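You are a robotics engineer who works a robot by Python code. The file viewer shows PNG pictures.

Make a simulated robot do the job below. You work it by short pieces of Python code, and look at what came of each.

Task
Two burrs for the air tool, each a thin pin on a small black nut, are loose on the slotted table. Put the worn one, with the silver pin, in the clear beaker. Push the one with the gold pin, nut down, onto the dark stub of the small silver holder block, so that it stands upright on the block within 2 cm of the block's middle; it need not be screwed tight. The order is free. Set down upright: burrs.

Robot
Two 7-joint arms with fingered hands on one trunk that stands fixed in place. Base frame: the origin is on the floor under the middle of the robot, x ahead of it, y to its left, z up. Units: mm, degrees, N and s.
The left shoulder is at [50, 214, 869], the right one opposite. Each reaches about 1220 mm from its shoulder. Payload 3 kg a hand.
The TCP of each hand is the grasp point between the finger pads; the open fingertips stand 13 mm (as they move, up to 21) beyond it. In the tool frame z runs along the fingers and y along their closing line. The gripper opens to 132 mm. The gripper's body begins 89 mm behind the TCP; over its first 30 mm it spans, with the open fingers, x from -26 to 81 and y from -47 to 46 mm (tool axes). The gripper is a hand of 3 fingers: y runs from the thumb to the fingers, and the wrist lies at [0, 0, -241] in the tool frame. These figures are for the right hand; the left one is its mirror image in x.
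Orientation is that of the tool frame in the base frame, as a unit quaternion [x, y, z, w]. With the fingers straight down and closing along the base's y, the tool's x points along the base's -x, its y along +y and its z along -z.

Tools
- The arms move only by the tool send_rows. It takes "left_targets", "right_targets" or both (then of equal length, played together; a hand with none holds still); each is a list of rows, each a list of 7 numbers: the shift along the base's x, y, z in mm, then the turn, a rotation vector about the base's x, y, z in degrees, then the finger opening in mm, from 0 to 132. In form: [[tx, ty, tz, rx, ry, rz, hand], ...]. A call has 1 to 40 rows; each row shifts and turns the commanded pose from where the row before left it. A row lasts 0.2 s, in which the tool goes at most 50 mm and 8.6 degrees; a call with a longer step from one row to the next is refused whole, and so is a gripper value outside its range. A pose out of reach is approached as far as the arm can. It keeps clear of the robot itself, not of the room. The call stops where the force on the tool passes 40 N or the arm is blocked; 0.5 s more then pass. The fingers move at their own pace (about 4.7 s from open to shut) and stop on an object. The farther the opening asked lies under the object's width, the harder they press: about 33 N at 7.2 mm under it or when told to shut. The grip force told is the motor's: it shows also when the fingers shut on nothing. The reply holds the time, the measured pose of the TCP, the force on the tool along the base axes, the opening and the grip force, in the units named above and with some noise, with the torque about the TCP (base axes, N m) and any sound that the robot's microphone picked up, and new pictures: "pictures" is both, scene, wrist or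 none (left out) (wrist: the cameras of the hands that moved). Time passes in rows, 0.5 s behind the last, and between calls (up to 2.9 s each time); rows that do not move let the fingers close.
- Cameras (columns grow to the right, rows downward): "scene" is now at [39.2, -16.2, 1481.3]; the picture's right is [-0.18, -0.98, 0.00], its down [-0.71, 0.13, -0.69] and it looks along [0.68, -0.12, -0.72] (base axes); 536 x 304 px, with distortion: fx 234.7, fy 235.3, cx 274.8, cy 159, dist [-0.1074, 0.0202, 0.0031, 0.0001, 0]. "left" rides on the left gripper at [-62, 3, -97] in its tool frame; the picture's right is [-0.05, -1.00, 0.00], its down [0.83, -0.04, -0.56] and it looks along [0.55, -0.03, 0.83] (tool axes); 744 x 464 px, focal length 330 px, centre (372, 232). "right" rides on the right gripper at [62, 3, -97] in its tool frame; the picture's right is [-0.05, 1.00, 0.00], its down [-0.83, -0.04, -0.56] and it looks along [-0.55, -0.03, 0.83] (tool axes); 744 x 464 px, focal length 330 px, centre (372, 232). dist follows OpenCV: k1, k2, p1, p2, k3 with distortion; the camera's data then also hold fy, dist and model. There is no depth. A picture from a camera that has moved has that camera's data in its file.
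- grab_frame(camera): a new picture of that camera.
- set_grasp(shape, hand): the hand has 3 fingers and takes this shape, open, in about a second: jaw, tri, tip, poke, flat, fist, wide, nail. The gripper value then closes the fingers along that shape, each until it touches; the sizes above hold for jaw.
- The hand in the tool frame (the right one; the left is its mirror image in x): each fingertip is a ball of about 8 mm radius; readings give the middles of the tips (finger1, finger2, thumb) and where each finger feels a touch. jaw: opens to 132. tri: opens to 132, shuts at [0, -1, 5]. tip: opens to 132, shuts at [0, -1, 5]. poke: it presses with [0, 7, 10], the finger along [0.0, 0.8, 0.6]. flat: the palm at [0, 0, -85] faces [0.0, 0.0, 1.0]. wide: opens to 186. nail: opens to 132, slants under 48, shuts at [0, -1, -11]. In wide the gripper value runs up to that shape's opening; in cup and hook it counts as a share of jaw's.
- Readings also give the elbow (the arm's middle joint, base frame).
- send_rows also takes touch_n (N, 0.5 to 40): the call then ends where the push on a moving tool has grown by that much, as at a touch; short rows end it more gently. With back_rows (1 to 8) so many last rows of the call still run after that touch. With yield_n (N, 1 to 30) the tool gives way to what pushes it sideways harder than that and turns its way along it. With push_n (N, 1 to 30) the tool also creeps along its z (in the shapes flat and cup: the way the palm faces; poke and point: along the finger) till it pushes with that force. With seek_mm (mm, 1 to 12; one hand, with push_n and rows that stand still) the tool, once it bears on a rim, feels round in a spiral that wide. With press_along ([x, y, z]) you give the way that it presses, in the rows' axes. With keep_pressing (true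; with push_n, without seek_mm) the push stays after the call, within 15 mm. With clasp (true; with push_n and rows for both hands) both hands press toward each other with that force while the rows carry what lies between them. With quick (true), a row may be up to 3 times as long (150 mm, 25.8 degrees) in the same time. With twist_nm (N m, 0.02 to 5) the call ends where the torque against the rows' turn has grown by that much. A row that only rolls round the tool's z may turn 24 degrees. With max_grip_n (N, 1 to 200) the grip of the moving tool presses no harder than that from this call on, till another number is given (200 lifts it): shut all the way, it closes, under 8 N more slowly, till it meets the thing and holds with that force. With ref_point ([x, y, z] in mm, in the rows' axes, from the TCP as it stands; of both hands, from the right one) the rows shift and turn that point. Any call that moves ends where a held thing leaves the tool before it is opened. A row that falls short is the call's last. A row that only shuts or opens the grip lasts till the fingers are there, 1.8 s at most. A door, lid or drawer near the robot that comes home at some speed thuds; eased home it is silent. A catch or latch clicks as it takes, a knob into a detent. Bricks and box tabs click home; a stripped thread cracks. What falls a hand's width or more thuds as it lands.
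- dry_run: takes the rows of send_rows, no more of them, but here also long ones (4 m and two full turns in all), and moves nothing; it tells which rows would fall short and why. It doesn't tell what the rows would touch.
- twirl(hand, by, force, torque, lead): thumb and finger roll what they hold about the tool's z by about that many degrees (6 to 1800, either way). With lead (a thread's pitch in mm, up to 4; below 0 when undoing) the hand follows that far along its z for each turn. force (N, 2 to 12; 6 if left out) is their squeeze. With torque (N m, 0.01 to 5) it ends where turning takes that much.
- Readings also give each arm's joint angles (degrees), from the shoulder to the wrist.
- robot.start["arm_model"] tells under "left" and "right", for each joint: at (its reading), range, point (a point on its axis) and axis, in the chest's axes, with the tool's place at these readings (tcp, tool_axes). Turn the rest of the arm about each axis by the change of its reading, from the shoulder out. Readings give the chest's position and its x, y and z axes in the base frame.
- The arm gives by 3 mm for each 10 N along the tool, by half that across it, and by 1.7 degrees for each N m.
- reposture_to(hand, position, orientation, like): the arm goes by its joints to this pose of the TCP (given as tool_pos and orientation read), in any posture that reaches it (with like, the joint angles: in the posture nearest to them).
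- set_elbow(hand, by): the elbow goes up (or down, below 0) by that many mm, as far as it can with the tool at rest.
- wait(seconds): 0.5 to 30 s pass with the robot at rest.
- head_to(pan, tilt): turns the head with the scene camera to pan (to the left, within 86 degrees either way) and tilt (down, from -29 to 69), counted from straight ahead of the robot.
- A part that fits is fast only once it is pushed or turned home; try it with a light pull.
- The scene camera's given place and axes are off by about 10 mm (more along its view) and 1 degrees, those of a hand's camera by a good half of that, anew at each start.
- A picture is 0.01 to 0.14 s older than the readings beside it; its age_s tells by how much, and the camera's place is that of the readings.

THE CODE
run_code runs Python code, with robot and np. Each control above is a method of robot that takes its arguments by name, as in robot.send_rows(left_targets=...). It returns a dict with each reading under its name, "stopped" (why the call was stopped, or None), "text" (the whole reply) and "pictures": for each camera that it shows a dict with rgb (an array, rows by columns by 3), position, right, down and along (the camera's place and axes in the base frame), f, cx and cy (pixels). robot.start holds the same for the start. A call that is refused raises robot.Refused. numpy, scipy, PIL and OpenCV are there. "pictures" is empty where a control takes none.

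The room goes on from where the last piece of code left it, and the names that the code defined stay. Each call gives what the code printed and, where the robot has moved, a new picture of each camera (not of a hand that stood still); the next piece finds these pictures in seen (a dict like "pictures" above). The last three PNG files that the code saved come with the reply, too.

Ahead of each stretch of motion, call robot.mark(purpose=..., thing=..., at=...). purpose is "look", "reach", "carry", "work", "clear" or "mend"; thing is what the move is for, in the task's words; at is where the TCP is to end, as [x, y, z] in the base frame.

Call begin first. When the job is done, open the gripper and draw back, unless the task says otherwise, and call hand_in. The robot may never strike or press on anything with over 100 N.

Request:
begin()

```text
The code runs in /workdir/runs/start0.
time_s: 0.0
left_tool_pos: [469.5, 253.5, 1162.1]
left_orientation: [0.0, 1.0, 0.0, -0.001]
left_force: [0.6, 0.3, -0.6]
left_wrist_torque: [0.02, -0.01, -0.01]
left_finger_gap: 131.9
left_finger_force: 0.0
left_shape: jaw
left_fingertips: [[-12.2, 74.4, 5.5], [13.0, 74.4, 5.4], [-0.4, -74.8, 4.1]]
left_joint angles: [8.4, 1.3, -2.0, 20.1, 3.9, 31.9, 82.2]
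left_elbow: [223.6, 220.8, 1488.7]
right_tool_pos: [472.6, -247.7, 1193.4]
right_orientation: [0.0, 1.0, 0.0, 0.0]
right_force: [0.2, 0.1, 0.8]
right_wrist_torque: [-0.02, 0.01, 0.04]
right_finger_gap: 132.2
right_finger_force: 0.0
right_shape: jaw
right_fingertips: [[12.5, 74.1, 4.4], [-12.2, 73.9, 5.0], [-0.3, -75.9, 4.2]]
right_joint angles: [3.7, 1.7, 0.5, 18.1, -1.1, 34.1, -94.1]
right_elbow: [221.6, -227.3, 1495.5]
chest position: [0.9, 0.1, 954.0]
chest axes: [[1.0, 0.0, 0.0], [0.0, 1.0, 0.0], [0.0, 0.0, 1.0]]
head pan, tilt: [-10.3, 46.3]
at 0 s; pictures: scene, right, left
```

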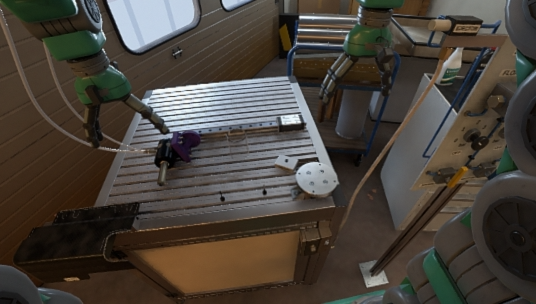

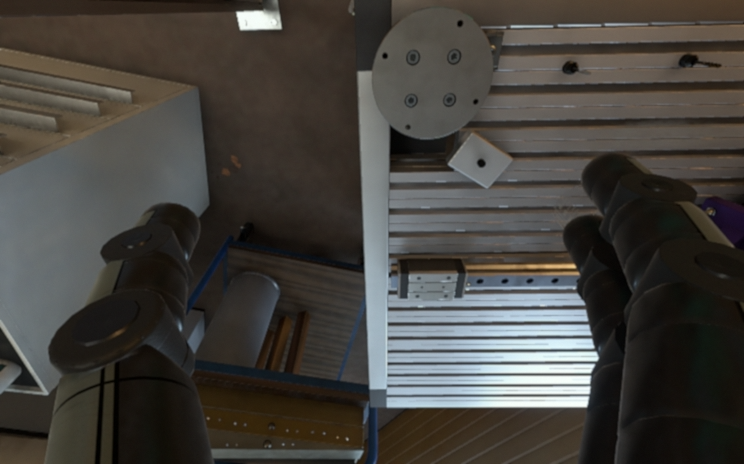

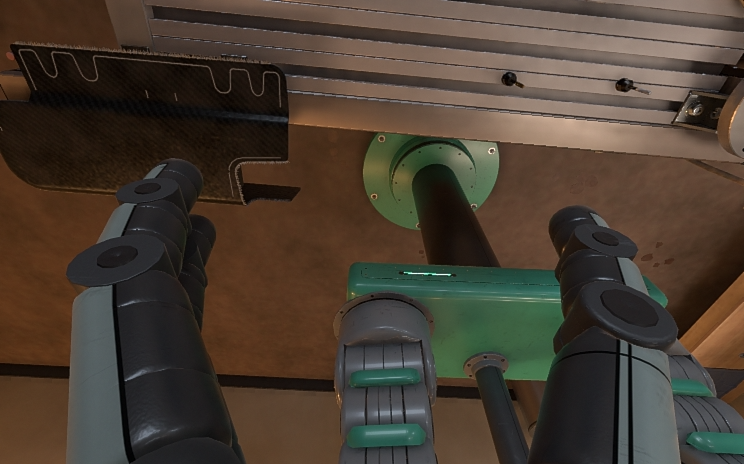

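```python
import cv2
from PIL import Image
S=robot.start
print(S.keys())
P=S['pictures']
for k,v in P.items():
    print(k,{a:b for a,b in v.items() if a!='rgb'})
print(S['arm_model'])
def crop(p,x0,y0,x1,y1,s,name):
    im=Image.fromarray(np.asarray(p['rgb']).astype(np.uint8)).crop((x0,y0,x1,y1)).resize(((x1-x0)*s,(y1-y0)*s),Image.BICUBIC)
    im.save(name)
crop(P['scene'],130,100,350,230,6,'a.png')
crop(P['right'],430,10,744,260,4,'b.png')
crop(P['left'],480,30,700,140,6,'c.png')
```

```text
dict_keys(['stopped', 'text', 'time_s', 'left_tool_pos', 'left_orientation', 'left_force', 'left_wrist_torque', 'left_finger_gap', 'left_finger_force', 'left_shape', 'left_fingertips', 'left_joint angles', 'left_elbow', 'right_tool_pos', 'right_orientation', 'right_force', 'right_wrist_torque', 'right_finger_gap', 'right_finger_force', 'right_shape', 'right_fingertips', 'right_joint angles', 'right_elbow', 'chest position', 'chest axes', 'head pan, tilt', 'pictures', 'arm_model'])
scene {'position': array([  39.2,  -16.2, 1481.3]), 'right': array([-0.1782, -0.984 ,  0.    ]), 'down': array([-0.7114,  0.1288, -0.6908]), 'along': array([ 0.6798, -0.1231, -0.723 ]), 'f': 234.7, 'cx': 274.8, 'cy': 159.0, 'fy': 235.3, 'dist': array([-1.074e-01,  2.020e-02,  3.100e-03,  1.000e-04,  0.000e+00]), 'model': 'radial', 'age_s': 0.109}
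right {'position': array([ 410. , -244. , 1291.1]), 'right': array([ 5.150e-02,  9.987e-01, -1.000e-04]), 'down': array([ 0.8302, -0.0427,  0.5559]), 'along': array([ 0.5551, -0.0287, -0.8313]), 'f': 329.6, 'cx': 372.0, 'cy': 232.0, 'age_s': 0.106}
left {'position': array([ 532.1,  257.6, 1259.8]), 'right': array([ 5.250e-02, -9.987e-01,  9.000e-04]), 'down': array([-0.8317, -0.0432,  0.5534]), 'along': array([-0.5526, -0.0299, -0.8329]), 'f': 329.6, 'cx': 372.0, 'cy': 232.0, 'age_s': 0.121}
{'left': {'at': [8.43, 1.28, -1.96, 20.1, 3.93, 31.91, 82.22], 'range': [[-141.0, 141.0], [-24.0, 37.0], [-36.0, 36.0], [-17.0, 37.0], [-164.0, 164.0], [-39.0, 39.0], [-172.0, 172.0]], 'point': [[50.0, 213.7, -85.0], [55.0, 214.5, 151.4], [65.5, 213.4, 302.6], [222.9, 220.0, 534.3], [297.6, 230.2, 541.8], [469.1, 253.6, 450.6], [469.1, 253.6, 390.6]], 'axis': [[0.0, 0.0, 1.0], [-0.4398, 2.9676, 0.0], [-1.9739, -0.2925, 0.1343], [-0.5668, 3.9502, 0.2731], [-0.9859, -0.1346, -0.0996], [-0.4058, 2.9724, 0.0001], [0.0, 0.0, 1.0]], 'slides': [False, False, False, False, False, False, False], 'tcp': [469.2, 253.6, 209.3], 'tool_axes': [[-1.0, 0.0001, 0.0], [0.0001, 1.0, 0.0], [0.0, 0.0, -1.0]]}, 'right': {'at': [3.74, 1.72, 0.53, 18.15, -1.08, 34.08, -94.07], 'range': [[-141.0, 141.0], [-24.0, 37.0], [-36.0, 36.0], [-17.0, 37.0], [-164.0, 164.0], [-39.0, 39.0], [-172.0, 172.0]], 'point': [[50.0, -213.8, -85.0], [56.8, -214.2, 151.3], [70.4, -215.8, 302.3], [222.0, -230.4, 542.4], [295.8, -235.6, 558.4], [472.1, -248.1, 481.4], [472.2, -248.1, 421.4]], 'axis': [[0.0, 0.0, -1.0], [0.1955, 2.9936, 0.0], [1.9877, -0.1298, -0.1798], [0.2673, 3.9904, 0.0735], [0.9748, -0.0692, 0.2122], [0.2125, 2.9925, 0.0], [0.0001, 0.0, -1.0]], 'slides': [False, False, False, False, False, False, False], 'tcp':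 [472.2, -248.1, 240.1], 'tool_axes': [[-1.0, -0.0002, -0.0001], [-0.0002, 1.0, 0.0], [0.0001, 0.0, -1.0]]}}
at 0 s; pictures: a.png, b.png, c.png
```

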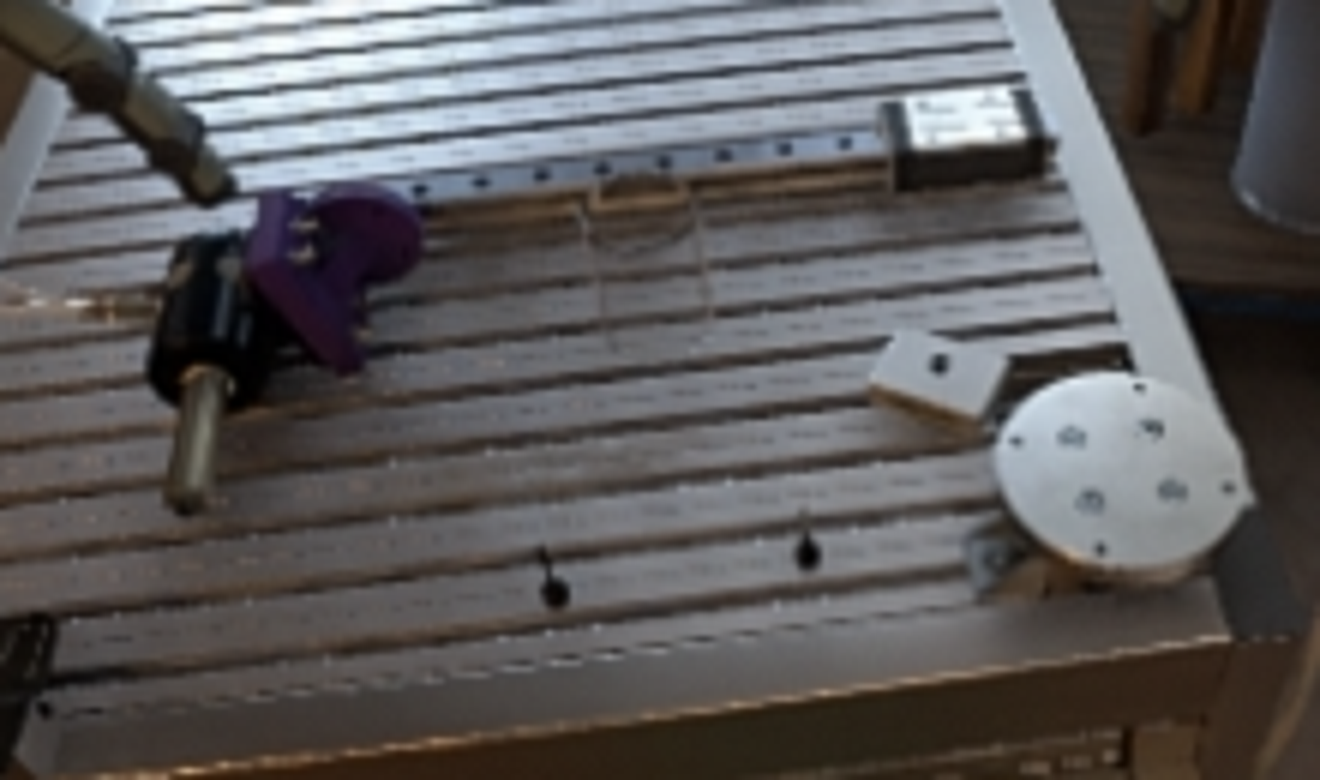

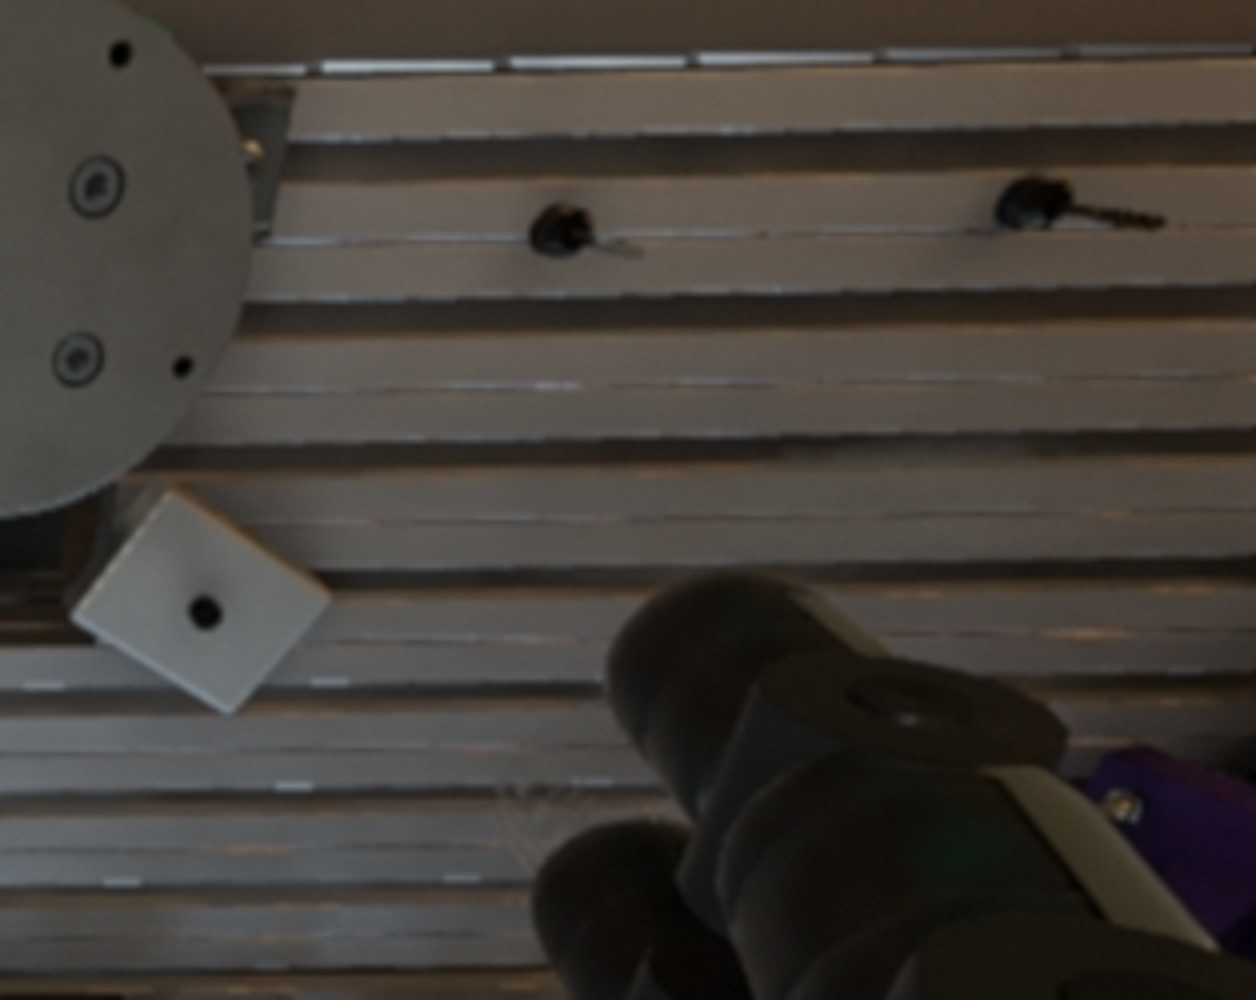

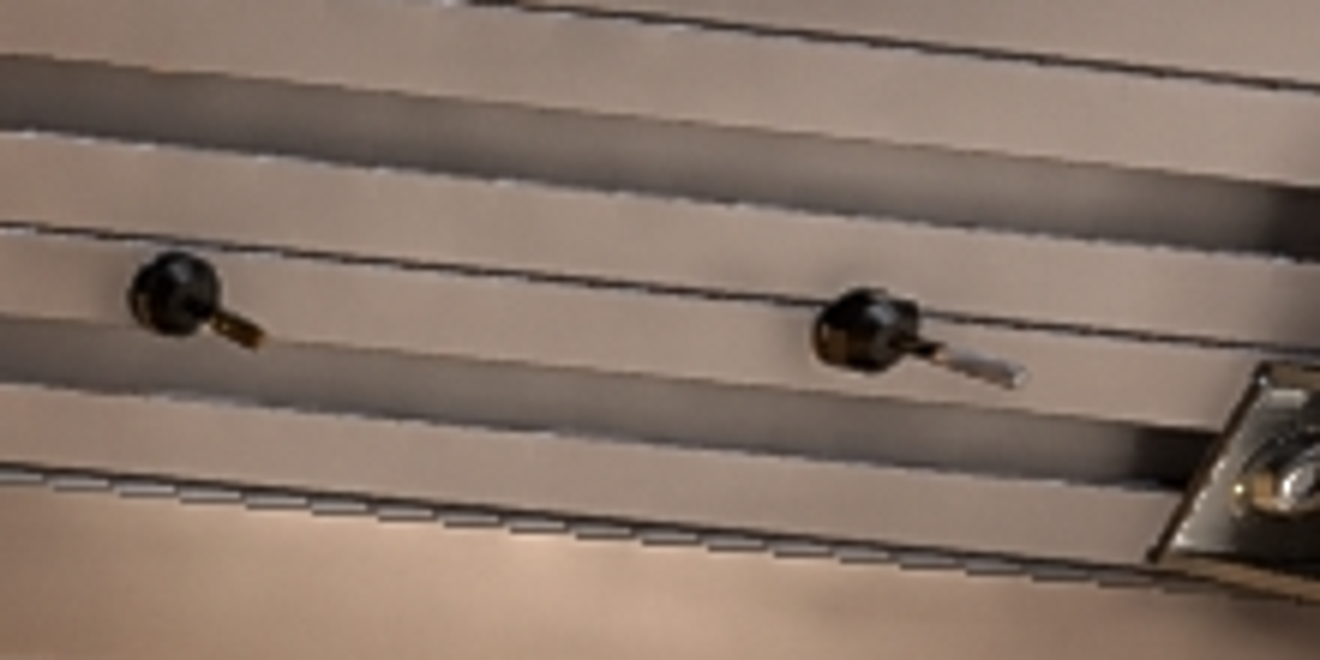

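```python
from scipy.spatial.transform import Rotation as Rot
def ray(p,u,v):
    f=p['f'];fy=p.get('fy',f)
    if 'dist' in p:
        K=np.array([[f,0,p['cx']],[0,fy,p['cy']],[0,0,1.]])
        x,y=cv2.undistortPoints(np.array([[[u,v]]],float),K,np.array(p['dist']))[0,0]
    else: x,y=(u-p['cx'])/f,(v-p['cy'])/fy
    d=np.array(p['along'])+x*np.array(p['right'])+y*np.array(p['down'])
    return np.array(p['position'],float),d/np.linalg.norm(d)
def proj(p,X):
    d=np.array(X,float)-p['position']
    x,y=d@p['right']/(d@p['along']),d@p['down']/(d@p['along'])
    if 'dist' in p:
        k1,k2,p1,p2,k3=p['dist'];r=x*x+y*y;s=1+k1*r+k2*r*r
        x,y=x*s+2*p1*x*y+p2*(r+2*x*x),y*s+p1*(r+2*y*y)+2*p2*x*y
    return np.array([p['cx']+p['f']*x,p['cy']+p.get('fy',p['f'])*y])
def tri(obs):
    A=np.zeros((3,3));b=np.zeros(3);R=[ray(*o) for o in obs]
    for o,d in R:
        M=np.eye(3)-np.outer(d,d);A+=M;b+=M@o
    X=np.linalg.solve(A,b)
    return X.round(1),[round(float(np.linalg.norm(np.cross(X-o,d))),1) for o,d in R]
def onz(p,u,v,z):
    o,d=ray(p,u,v);return (o+d*(z-o[2])/d[2]).round(1)
sc,rc,lc=P['scene'],P['right'],P['left']
def A(x,y):return (sc,130+x/6-.5,100+y/6-.5)
def B(x,y):return (rc,430+x/4-.5,10+y/4-.5)
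def C(x,y):return (lc,480+x/6-.5,30+y/6-.5)
print('gold nut',tri([A(555,592),B(1033,203),C(175,295)]),tri([B(1033,203),C(175,295)]))
print('gold tip',tri([A(541,548),B(1165,221),C(260,341)]),tri([B(1165,221),C(260,341)]))
print('silver nut',tri([A(807,553),B(562,231),C(865,331)]),tri([B(562,231),C(865,331)]))
print('silver tip',tri([B(640,253),C(1022,377)]))
print('stub',tri([A(940,364),B(204,612)]))
for a,b in [((868,380),(331,597)),((897,330),(229,714)),((1009,358),(72,617)),((979,420),(172,488))]: print('blk',tri([A(*a),B(*b)]))
print('disc hole',tri([A(1101,549),B(121,53)]),tri([A(1017,441),B(182,366)]))
def avg(cam,n=6):
    fs=[robot.grab_frame(camera=cam) for i in range(n)]
    ps=[f['pictures'][cam] for f in fs]
    p=dict(ps[-1]);p['rgb']=np.mean([np.asarray(q['rgb'],float) for q in ps],0)
    for k in ['position','right','down','along']: p[k]=np.mean([q[k] for q in ps],0)
    return p
s2=avg('scene');r2=avg('right')
crop(s2,215,115,265,165,20,'a.png')
r3=dict(r2);r3['rgb']=np.clip(r2['rgb']*2,0,255)
crop(r3,520,150,660,290,8,'b.png')
```

```text
gold nut (array([476.8,  93.8, 873.1]), [21.6, 13.2, 13.0]) (array([477.5, 108.4, 874.2]), [3.7, 3.7])
gold tip (array([476. ,  93.7, 913.8]), [21.3, 13.6, 13.0]) (array([477. , 108.9, 915.7]), [3.7, 3.7])
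silver nut (array([476.9, -36.7, 871.8]), [23.9, 15.1, 13.8]) (array([478.1, -20.2, 870.8]), [3.4, 3.4])
silver tip (array([478. , -20.1, 911.7]), [3.3, 3.3])
stub (array([ 547.6, -137.7,  940.7]), [10.6, 10.6])
blk (array([548.4, -99.8, 934.1]), [9.7, 9.7])
blk (array([ 583.9, -122.6,  932.8]), [9.7, 9.7])
blk (array([ 547.4, -174.6,  939. ]), [11.5, 11.5])
blk (array([ 514.2, -149.7,  931.7]), [12.5, 12.5])
disc hole (array([ 412.2, -179.5,  948. ]), [15.3, 15.3]) (array([ 477.4, -158.1,  955.4]), [13.0, 13.0])
at 0 s; pictures: a.png, b.png
```

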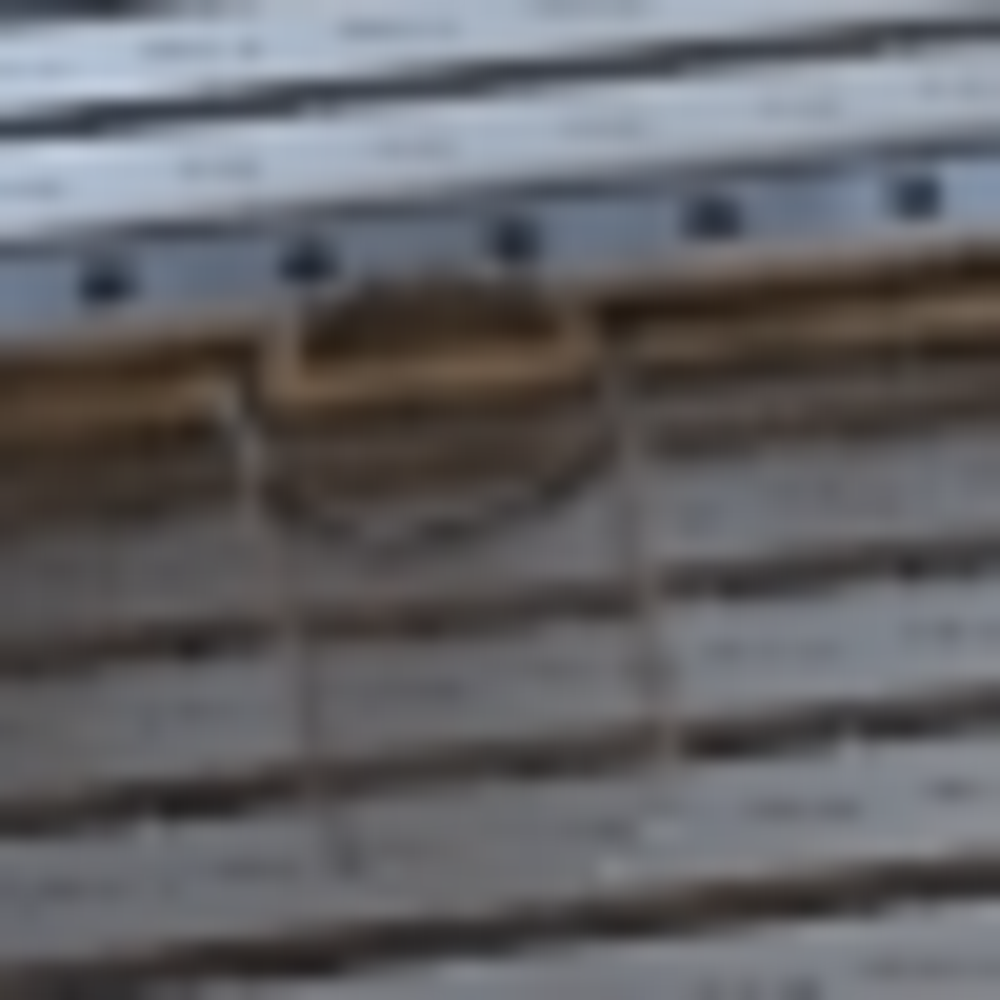

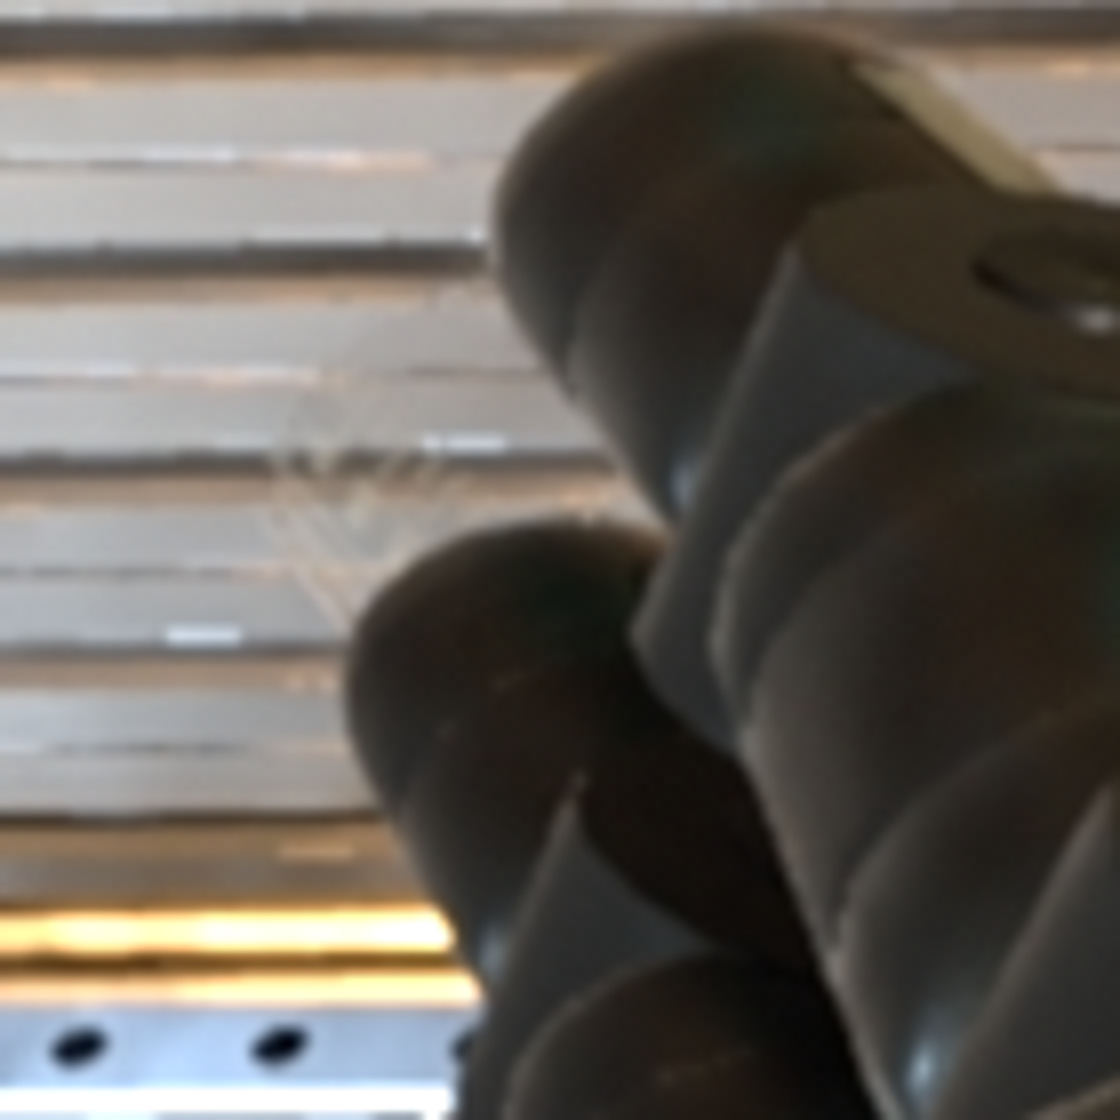

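```python
l2=avg('left')
crop(s2,80,60,360,250,5,'a.png')
crop(r3,340,0,744,420,3,'b.png')
crop(l2,440,0,744,180,4,'c.png')
```

```text
at 0 s; pictures: a.png, b.png, c.png
```

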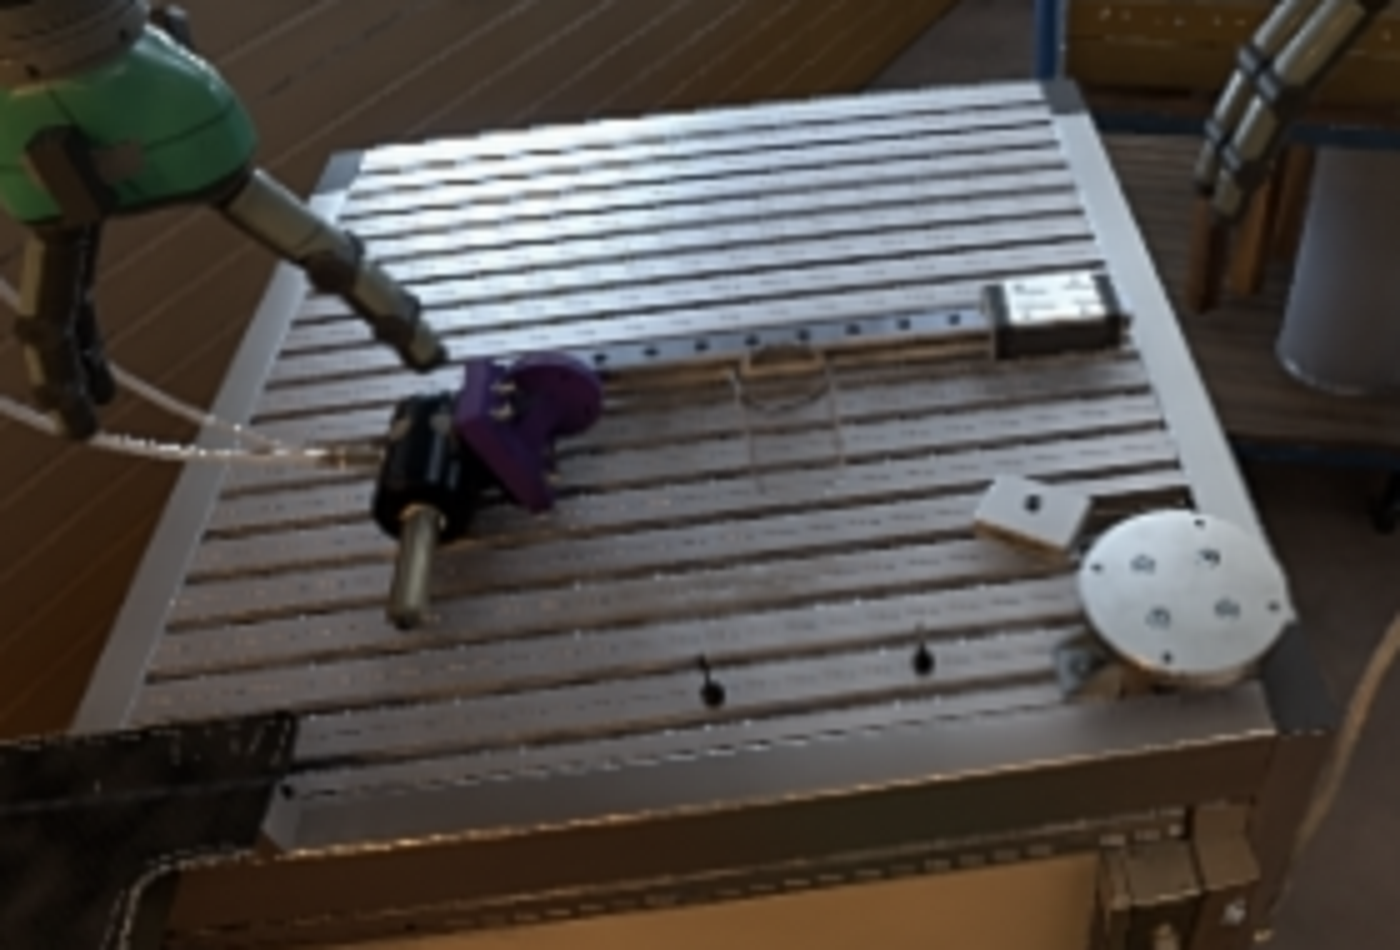

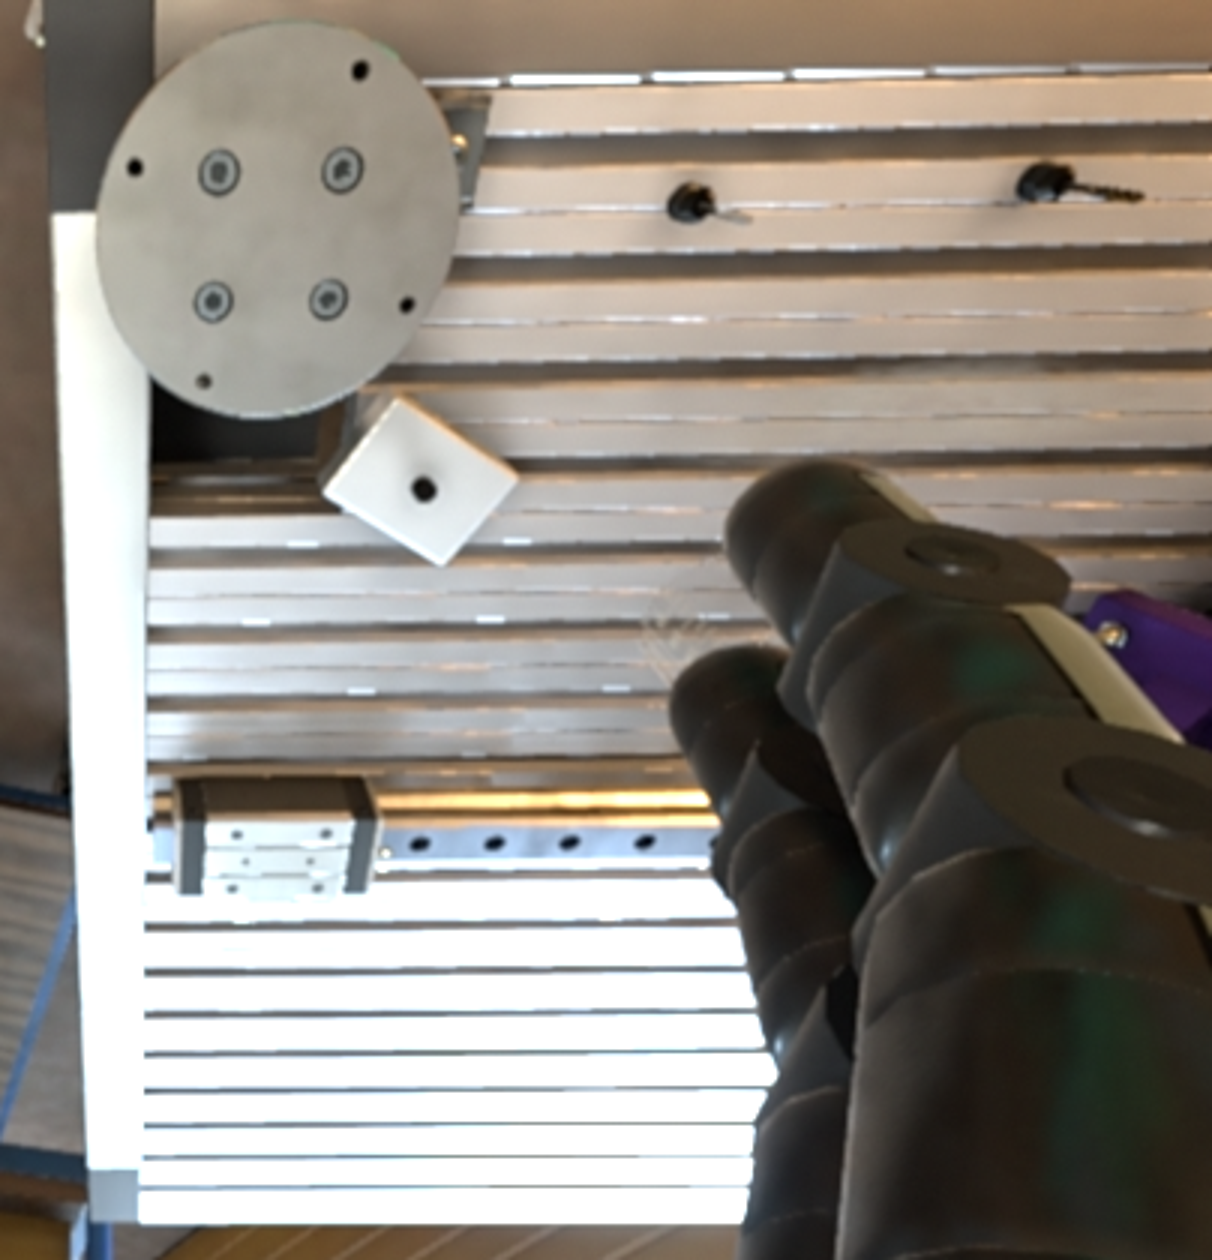

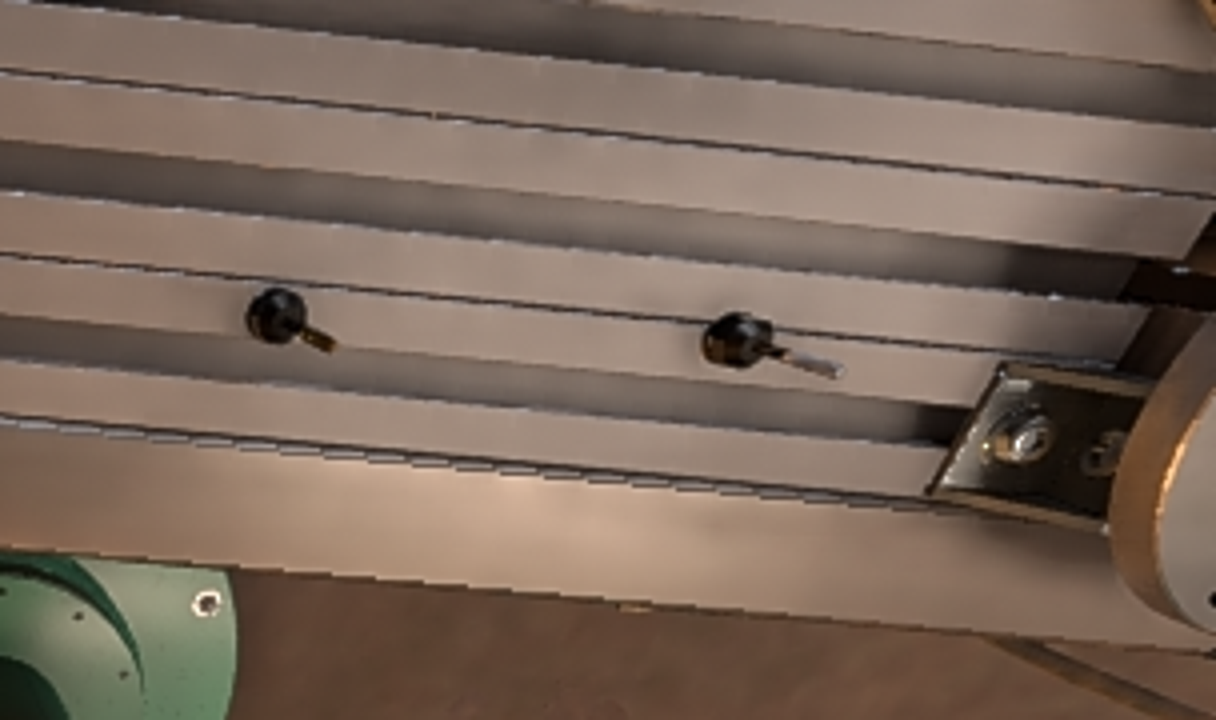

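```python
from scipy.optimize import least_squares
for p,n in [(sc,'scene'),(s2,'scene'),(rc,'right'),(r2,'right'),(lc,'left'),(l2,'left')]: p['name']=n
def A2(x,y):return (s2,80+x/5-.5,60+y/5-.5)
def B2(x,y):return (r2,340+x/3-.5,y/3-.5)
def C2(x,y):return (l2,440+x/4-.5,y/4-.5)
pts={'gn':[A(555,592),B(1033,203),C(175,295)],'gt':[A(541,548),B(1163,221),C(258,340)],
'sn':[A(807,553),B(562,231),C(865,331)],'st':[B(637,253),C(1020,377)],
'stub':[A(940,364),B(204,612)],
'b1':[A(868,380),B(331,597)],'b2':[A(897,330),B(229,714)],'b3':[A(1009,358),B(72,617)],'b4':[A(979,420),B(172,488)],
'd1':[A2(1167,657),B2(360,70),C2(1216,600)],'d2':[A2(1097,568),B2(406,305)],'d3':[A2(1200,523),B2(204,381)],'d4':[A2(1273,606),B2(134,167)],
'e1':[A2(1159,617),B2(342,170)],'e2':[A2(1143,563),B2(328,299)],'e3':[A2(1209,556),B2(213,302)],'e4':[A2(1227,608),B2(219,172)],
'r1':[A2(954,319),B2(420,844)],'r2':[A2(904,324),B2(495,843)],'r3':[A2(853,329),B2(570,843)],'r4':[A2(803,335),B2(644,842)],
't1':[A2(1040,81),B2(139,1222)],'t2':[A2(1053,115),B2(139,1170)],'t3':[A2(1087,112),B2(88,1168)],'t4':[A2(1296,615),B2(52,213)],
'k1':[B2(490,97),C2(930,490)]}
def corr(p,c):
    q=dict(p);M=np.array([p['right'],p['down'],p['along']]).T
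    q['position']=p['position']+M@c[:3]
    M2=M@Rot.from_rotvec(np.radians(c[3:6])).as_matrix()
    q['right'],q['down'],q['along']=M2.T
    return q
cams=['scene','right','left']
def bundle(pts,extra=None,show=True):
    names=list(pts);X0=np.array([tri(pts[n])[0] for n in names])
    def res(x):
        c={n:x[6*i:6*i+6] for i,n in enumerate(cams)};X=dict(zip(names,x[18:].reshape(-1,3)))
        r=list(c['scene']/[8,8,14,1,1,1])+list(c['right']/[4,4,6,.5,.5,.5])+list(c['left']/[4,4,6,.5,.5,.5])
        for n in names:
            for p,u,v in pts[n]:
                dd=np.linalg.norm(X[n]-p['position'])
                r+=list((proj(corr(p,c[p['name']]),X[n])-[u,v])/np.hypot(.5,.4*p['f']/dd))
        if extra: r+=list(extra(X,c))
        return np.array(r)
    s=least_squares(res,np.r_[np.zeros(18),X0.ravel()],loss='soft_l1')
    c={n:s.x[6*i:6*i+6] for i,n in enumerate(cams)};X=dict(zip(names,s.x[18:].reshape(-1,3)))
    sd=np.sqrt(np.diag(np.linalg.inv(s.jac.T@s.jac)))
    if show:
        print('cost',s.cost,len(s.fun))
        for i,n in enumerate(cams):print(n,c[n].round(2),sd[6*i:6*i+6].round(2))
        for i,n in enumerate(names):print(n,X[n].round(1),sd[18+3*i:21+3*i].round(1))
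    return c,X
def ex(X,c):
    r=[]
    for g in [['d1','d2','d3','d4','e1','e2','e3','e4'],['b1','b2','b3','b4'],['r1','r2','r3','r4'],['t1','t2','t3','t4']]:
        z=np.array([X[n][2] for n in g]);r+=list((z-z.mean())/.5)
    r+=list((X['gn']-X['gt'])[:2]/.5)+list((X['sn']-X['st'])[:2]/.5)+[(X['gn'][2]-X['sn'][2])/.5]
    return r
cal,X=bundle(pts,ex)
s3=corr(s2,cal['scene'])
def A3(x,y):return (s3,215+x/20-.5,115+y/20-.5)
for z in [865]:
    print('base',[onz(*A3(*q),z) for q in [(320,800),(670,750),(510,900)]])
for z in [930,940,950,960]:
    print('rim',[onz(*A3(*q),z) for q in [(250,430),(625,390),(440,540),(430,280)]])
```

```text
cost 11.105111737729079 155
scene [-21.59   0.    14.46  -0.55  -0.95   0.63] [7.28 5.4  7.48 0.41 0.55 0.4 ]
right [-2.26 -0.75  2.79 -0.33 -0.3  -0.09] [4.81 3.52 5.12 0.43 0.41 0.36]
left [-0.27  1.96 -3.04 -0.58  0.32 -0.02] [3.92 4.15 5.15 0.58 0.46 0.37]
gn [477.  103.2 871.7] [4.6 3.8 7.7]
gt [476.8 103.4 912.9] [4.5 3.7 7.1]
sn [477.7 -26.4 871.6] [4.6 3.8 7.7]
st [477.7 -26.6 911.6] [4.5 3.8 7. ]
stub [ 581.4 -117.9  886.9] [5.2 4.5 8.3]
b1 [581.1 -75.7 880.7] [5.1 4.3 8. ]
b2 [ 621.6 -102.3  880.5] [5.5 4.4 8. ]
b3 [ 583.6 -158.8  880.6] [5.2 4.7 8. ]
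b4 [ 542.6 -131.2  880.6] [4.9 4.5 8. ]
d1 [ 426.  -164.2  910.3] [4.6 4.5 7.4]
d2 [ 499.9 -140.8  910.3] [4.6 4.4 7.4]
d3 [ 523.5 -214.   910.4] [4.8 5.1 7.4]
d4 [ 450.3 -238.   910.3] [4.6 5.3 7.4]
e1 [ 454.9 -167.7  910.4] [4.5 4.6 7.4]
e2 [ 496.4 -169.2  910.4] [4.6 4.6 7.4]
e3 [ 495.2 -210.9  910.4] [4.7 5.  7.4]
e4 [ 453.3 -209.3  910.4] [4.6 5.  7.4]
r1 [779.1 -96.  895.2] [7.3 4.7 8.2]
r2 [780.4 -56.4 895.2] [7.3 4.6 8.2]
r3 [782.3 -16.6 895.2] [7.3 4.6 8.2]
r4 [783.5  22.4 895.2] [7.3 4.6 8.2]
t1 [1202.5 -257.6  868.4] [18.   7.6  8.8]
t2 [1128.1 -255.3  868.3] [16.1  7.3  8.8]
t3 [1124.4 -293.3  868.3] [16.1  7.7  8.8]
t4 [ 468.8 -269.   868.3] [4.9 5.8 8.8]
k1 [ 439.6 -107.1  867.4] [4.7 4.2 7.9]
base [array([667.4,  69.9, 865. ]), array([667.6,   5.8, 865. ]), array([635.7,  37.5, 865. ])]
rim [array([695.7,  71. , 930. ]), array([692.9,   4.8, 930. ]), array([660.1,  39.6, 930. ]), array([730.7,  37.1, 930. ])]
rim [array([683.8,  69.7, 940. ]), array([681. ,   4.7, 940. ]), array([648.9,  38.9, 940. ]), array([718.2,  36.5, 940. ])]
rim [array([672. ,  68.5, 950. ]), array([669.2,   4.7, 950. ]), array([637.7,  38.2, 950. ]), array([705.7,  35.8, 950. ])]
rim [array([660.1,  67.2, 960. ]), array([657.4,   4.7, 960. ]), array([626.4,  37.5, 960. ]), array([693.1,  35.2, 960. ])]
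at 0 s; pictures: none, as the robot has not moved
```

```python
def gam(p,g=.6):
    q=dict(p);q['rgb']=255*(np.asarray(p['rgb'],float)/255)**g;return q
crop(gam(s2),20,0,190,160,7,'a.png')
crop(gam(s2),300,0,430,120,9,'b.png')
crop(gam(r2),0,0,744,464,2,'c.png')
print([m for m in dir(robot) if not m.startswith('_')])
```

```text
['Refused', 'start']
at 0 s; pictures: a.png, b.png, c.png
```

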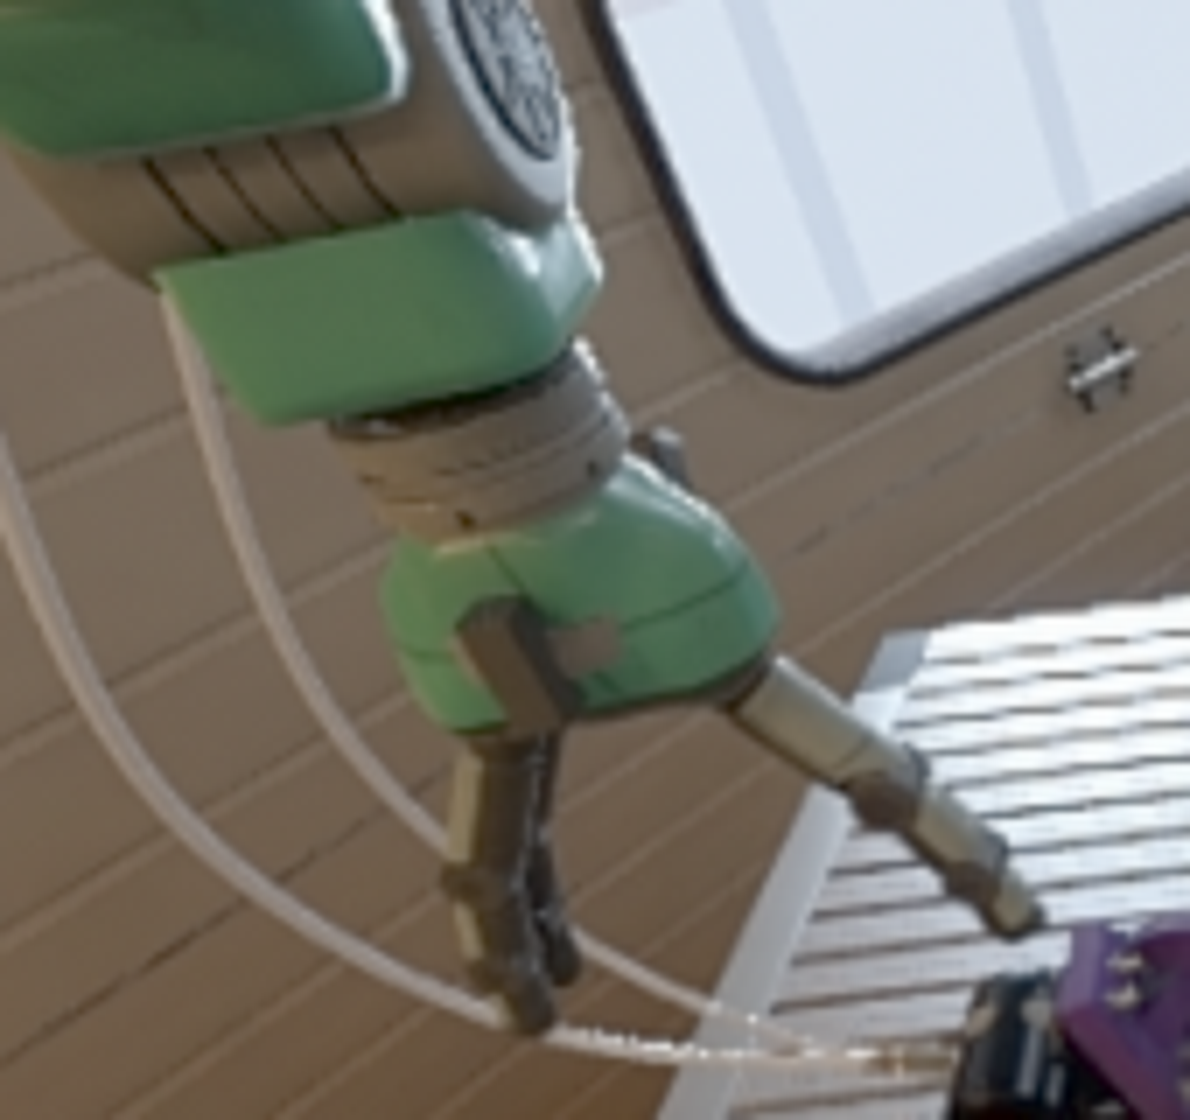

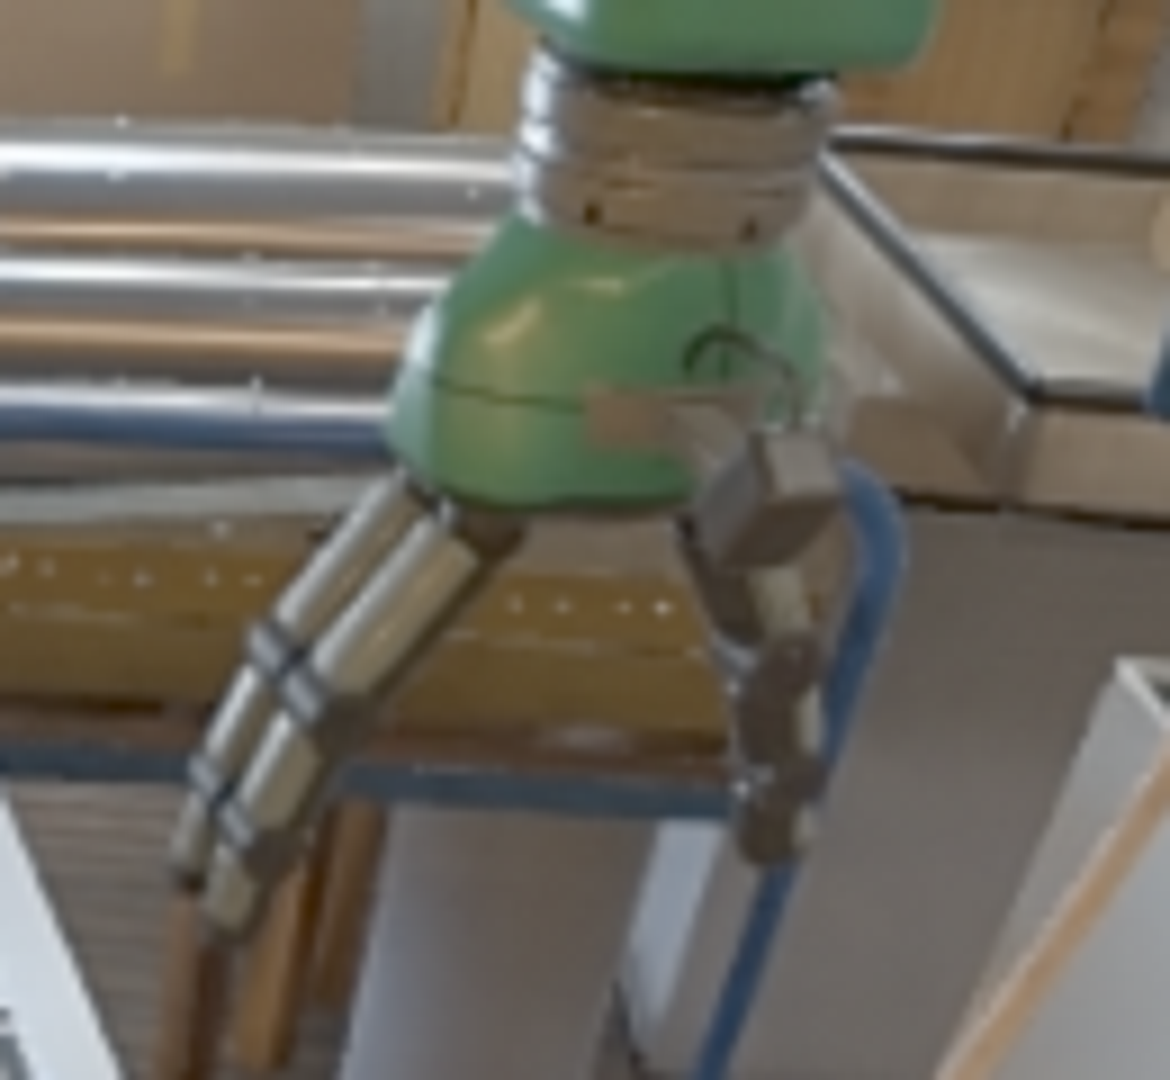

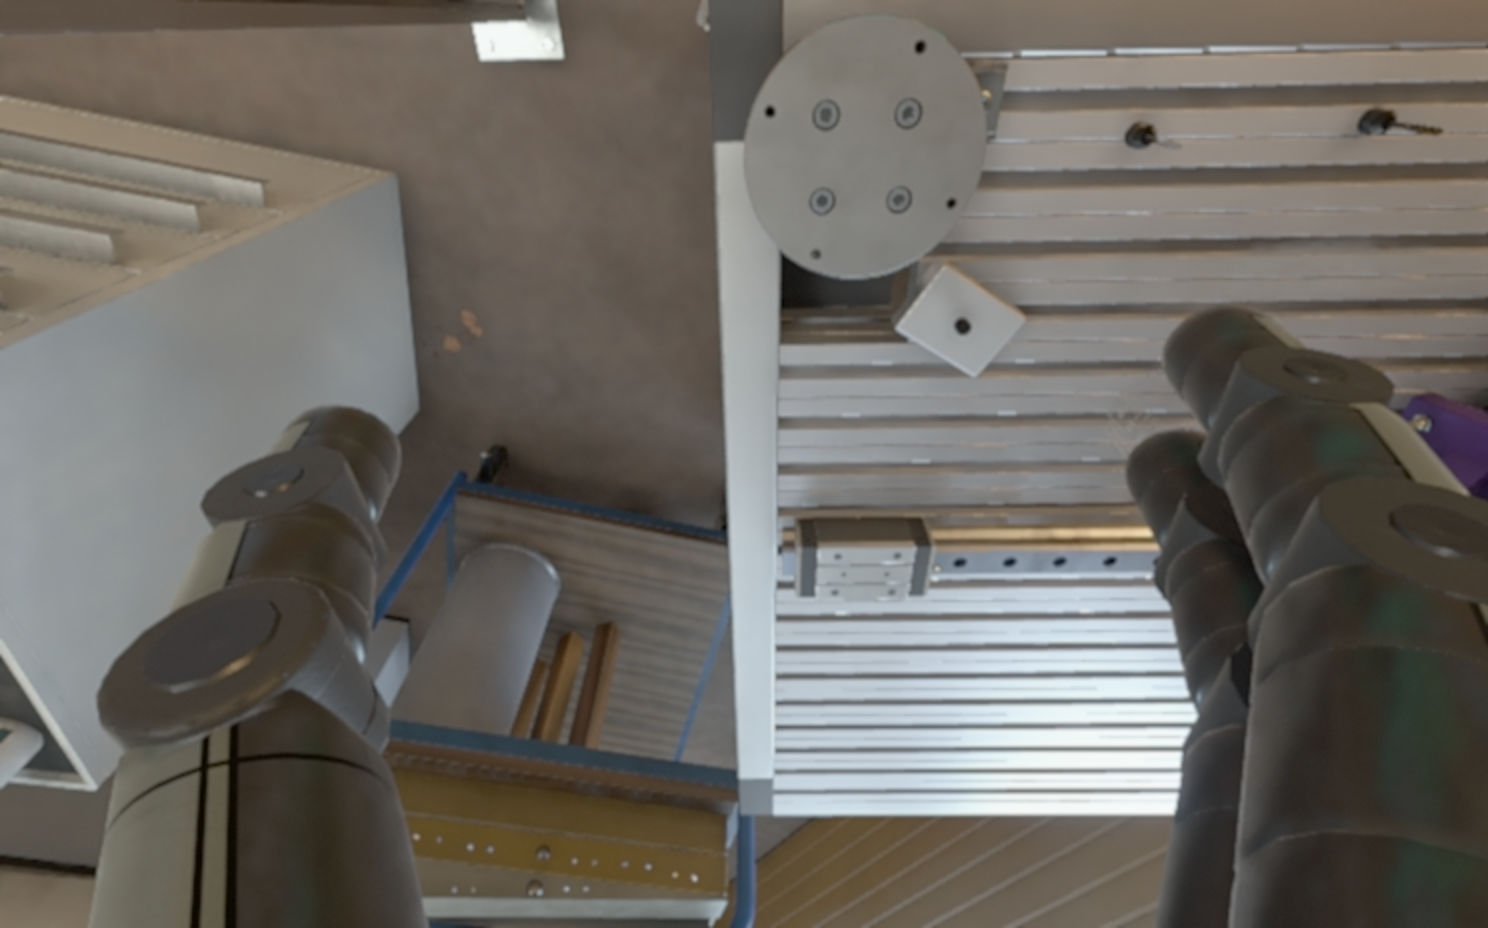

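```python
def dr(hand,start,wps,g=36):
    rows=[];p=np.array(start,float)
    for w in wps:
        rows.append([*(np.array(w[:3])-p),*(w[3:] if len(w)>3 else [0,0,0]),g]);p=np.array(w[:3],float)
    r=robot.dry_run(**{hand+'_targets':[[float(a) for a in q] for q in rows]});print(r['text'])
dr('right',S['right_tool_pos'],[(478,-26,950),(478,-26,878),(478,-26,1000),(669,37,1000),(669,37,900),(669,37,1000),(477,103,950),(477,103,878),(477,103,950),(581,-118,950),(581,-118,895)])
dr('left',S['left_tool_pos'],[(478,-26,950),(478,-26,878),(478,-26,1000),(669,37,1000),(669,37,900),(669,37,1000),(477,103,950),(477,103,878),(477,103,950),(581,-118,950),(581,-118,895)])
```

```text
every row is in reach
right fingertips at the last pose, as now bent (base frame): [[569.0, -44.0, 890.0], [593.0, -44.0, 890.0], [581.0, -193.0, 891.0]]
every row is in reach
left fingertips at the last pose, as now bent (base frame): [[593.0, -44.0, 891.0], [569.0, -44.0, 891.0], [581.0, -193.0, 892.0]]
at 0 s; pictures: scene
```

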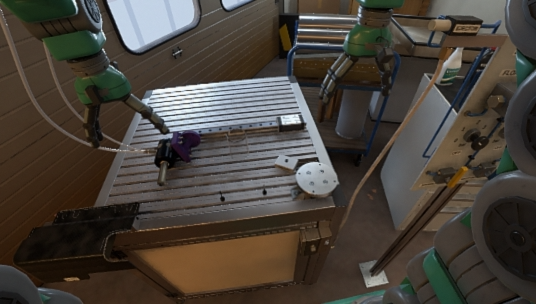

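```python
last=S
cmd={'right':np.array(S['right_tool_pos'],float),'left':np.array(S['left_tool_pos'],float)}
def show(r,h='right'):
    print('stopped:',r['stopped'],'t',r['time_s'])
    for l in r['text'].split('\n'):
        o='left' if h=='right' else 'right'
        if not l.startswith((o+'_','chest','head','time')): print(l)
def path(start,wps,g,step=30,rot=(0,0,0),nmin=2):
    from scipy.interpolate import PchipInterpolator
    W=np.array([start]+[list(w) for w in wps],float)
    s=np.r_[0,np.cumsum(np.linalg.norm(np.diff(W,axis=0),axis=1))]
    f=PchipInterpolator(s,W)
    n=max(nmin,int(np.ceil(1.25*s[-1]/step)),int(np.ceil(1.3*np.linalg.norm(rot)/8)))
    t=np.linspace(0,1,n+1);e=.5*t+.5*(3*t*t-2*t**3)
    D=np.diff(f(e*s[-1]),axis=0)
    return [[float(a) for a in [*d,*(np.array(rot)*k),g]] for d,k in zip(D,np.diff(e))]
def go(wps,g,h='right',step=30,rot=(0,0,0),nmin=2,hold=0,**kw):
    global last
    rows=path(cmd[h],wps,g,step,rot,nmin)+[[0,0,0,0,0,0,g]]*hold
    last=robot.send_rows(**{h+'_targets':rows},**kw)
    cmd[h]=np.array(wps[-1],float) if not last['stopped'] else np.array(last[h+'_tool_pos'],float)
    show(last,h);return last
def av(cam,n=6):
    p=avg(cam,n);p['name']=cam;return p
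robot.mark(purpose='reach',thing='worn burr with the silver pin',at=[478,-26,878])
r=robot.set_grasp(shape='tip',hand='right');show(r)
go([(478,-70,1030)],36,step=25)
```

```text
stopped: None t 0.9
right_tool_pos: [472.6, -247.7, 1193.4]
right_orientation: [0.0, 1.0, 0.0, 0.0]
right_force: [1.2, 0.5, -0.4]
right_wrist_torque: [0.01, 0.02, -0.02]
right_finger_gap: 132.2
right_finger_force: 0.0
right_shape: tip
right_fingertips: [[12.5, 74.1, 4.4], [-12.2, 73.9, 5.0], [-0.3, -75.9, 4.2]]
right_joint angles: [3.7, 1.7, 0.5, 18.1, -1.1, 34.1, -94.1]
right_elbow: [221.6, -227.3, 1495.5]
stopped: None t 3.9
right_tool_pos: [476.6, -69.8, 1031.0]
right_orientation: [0.0, 1.0, -0.001, -0.001]
right_force: [0.2, 0.0, 0.0]
right_wrist_torque: [-0.01, 0.03, 0.01]
right_finger_gap: 35.1
right_finger_force: 0.1
right_shape: tip
right_fingertips: [[12.0, 25.0, 4.7], [-12.2, 24.3, 5.1], [-0.3, -26.5, 4.3]]
right_joint angles: [-13.0, 3.0, -6.0, 24.8, 12.4, 24.1, -79.0]
right_elbow: [262.8, -107.1, 1433.5]
right joints allow a turn about the tool's z of: [270.0, -130.0]
at 4 s; pictures: scene, right
```

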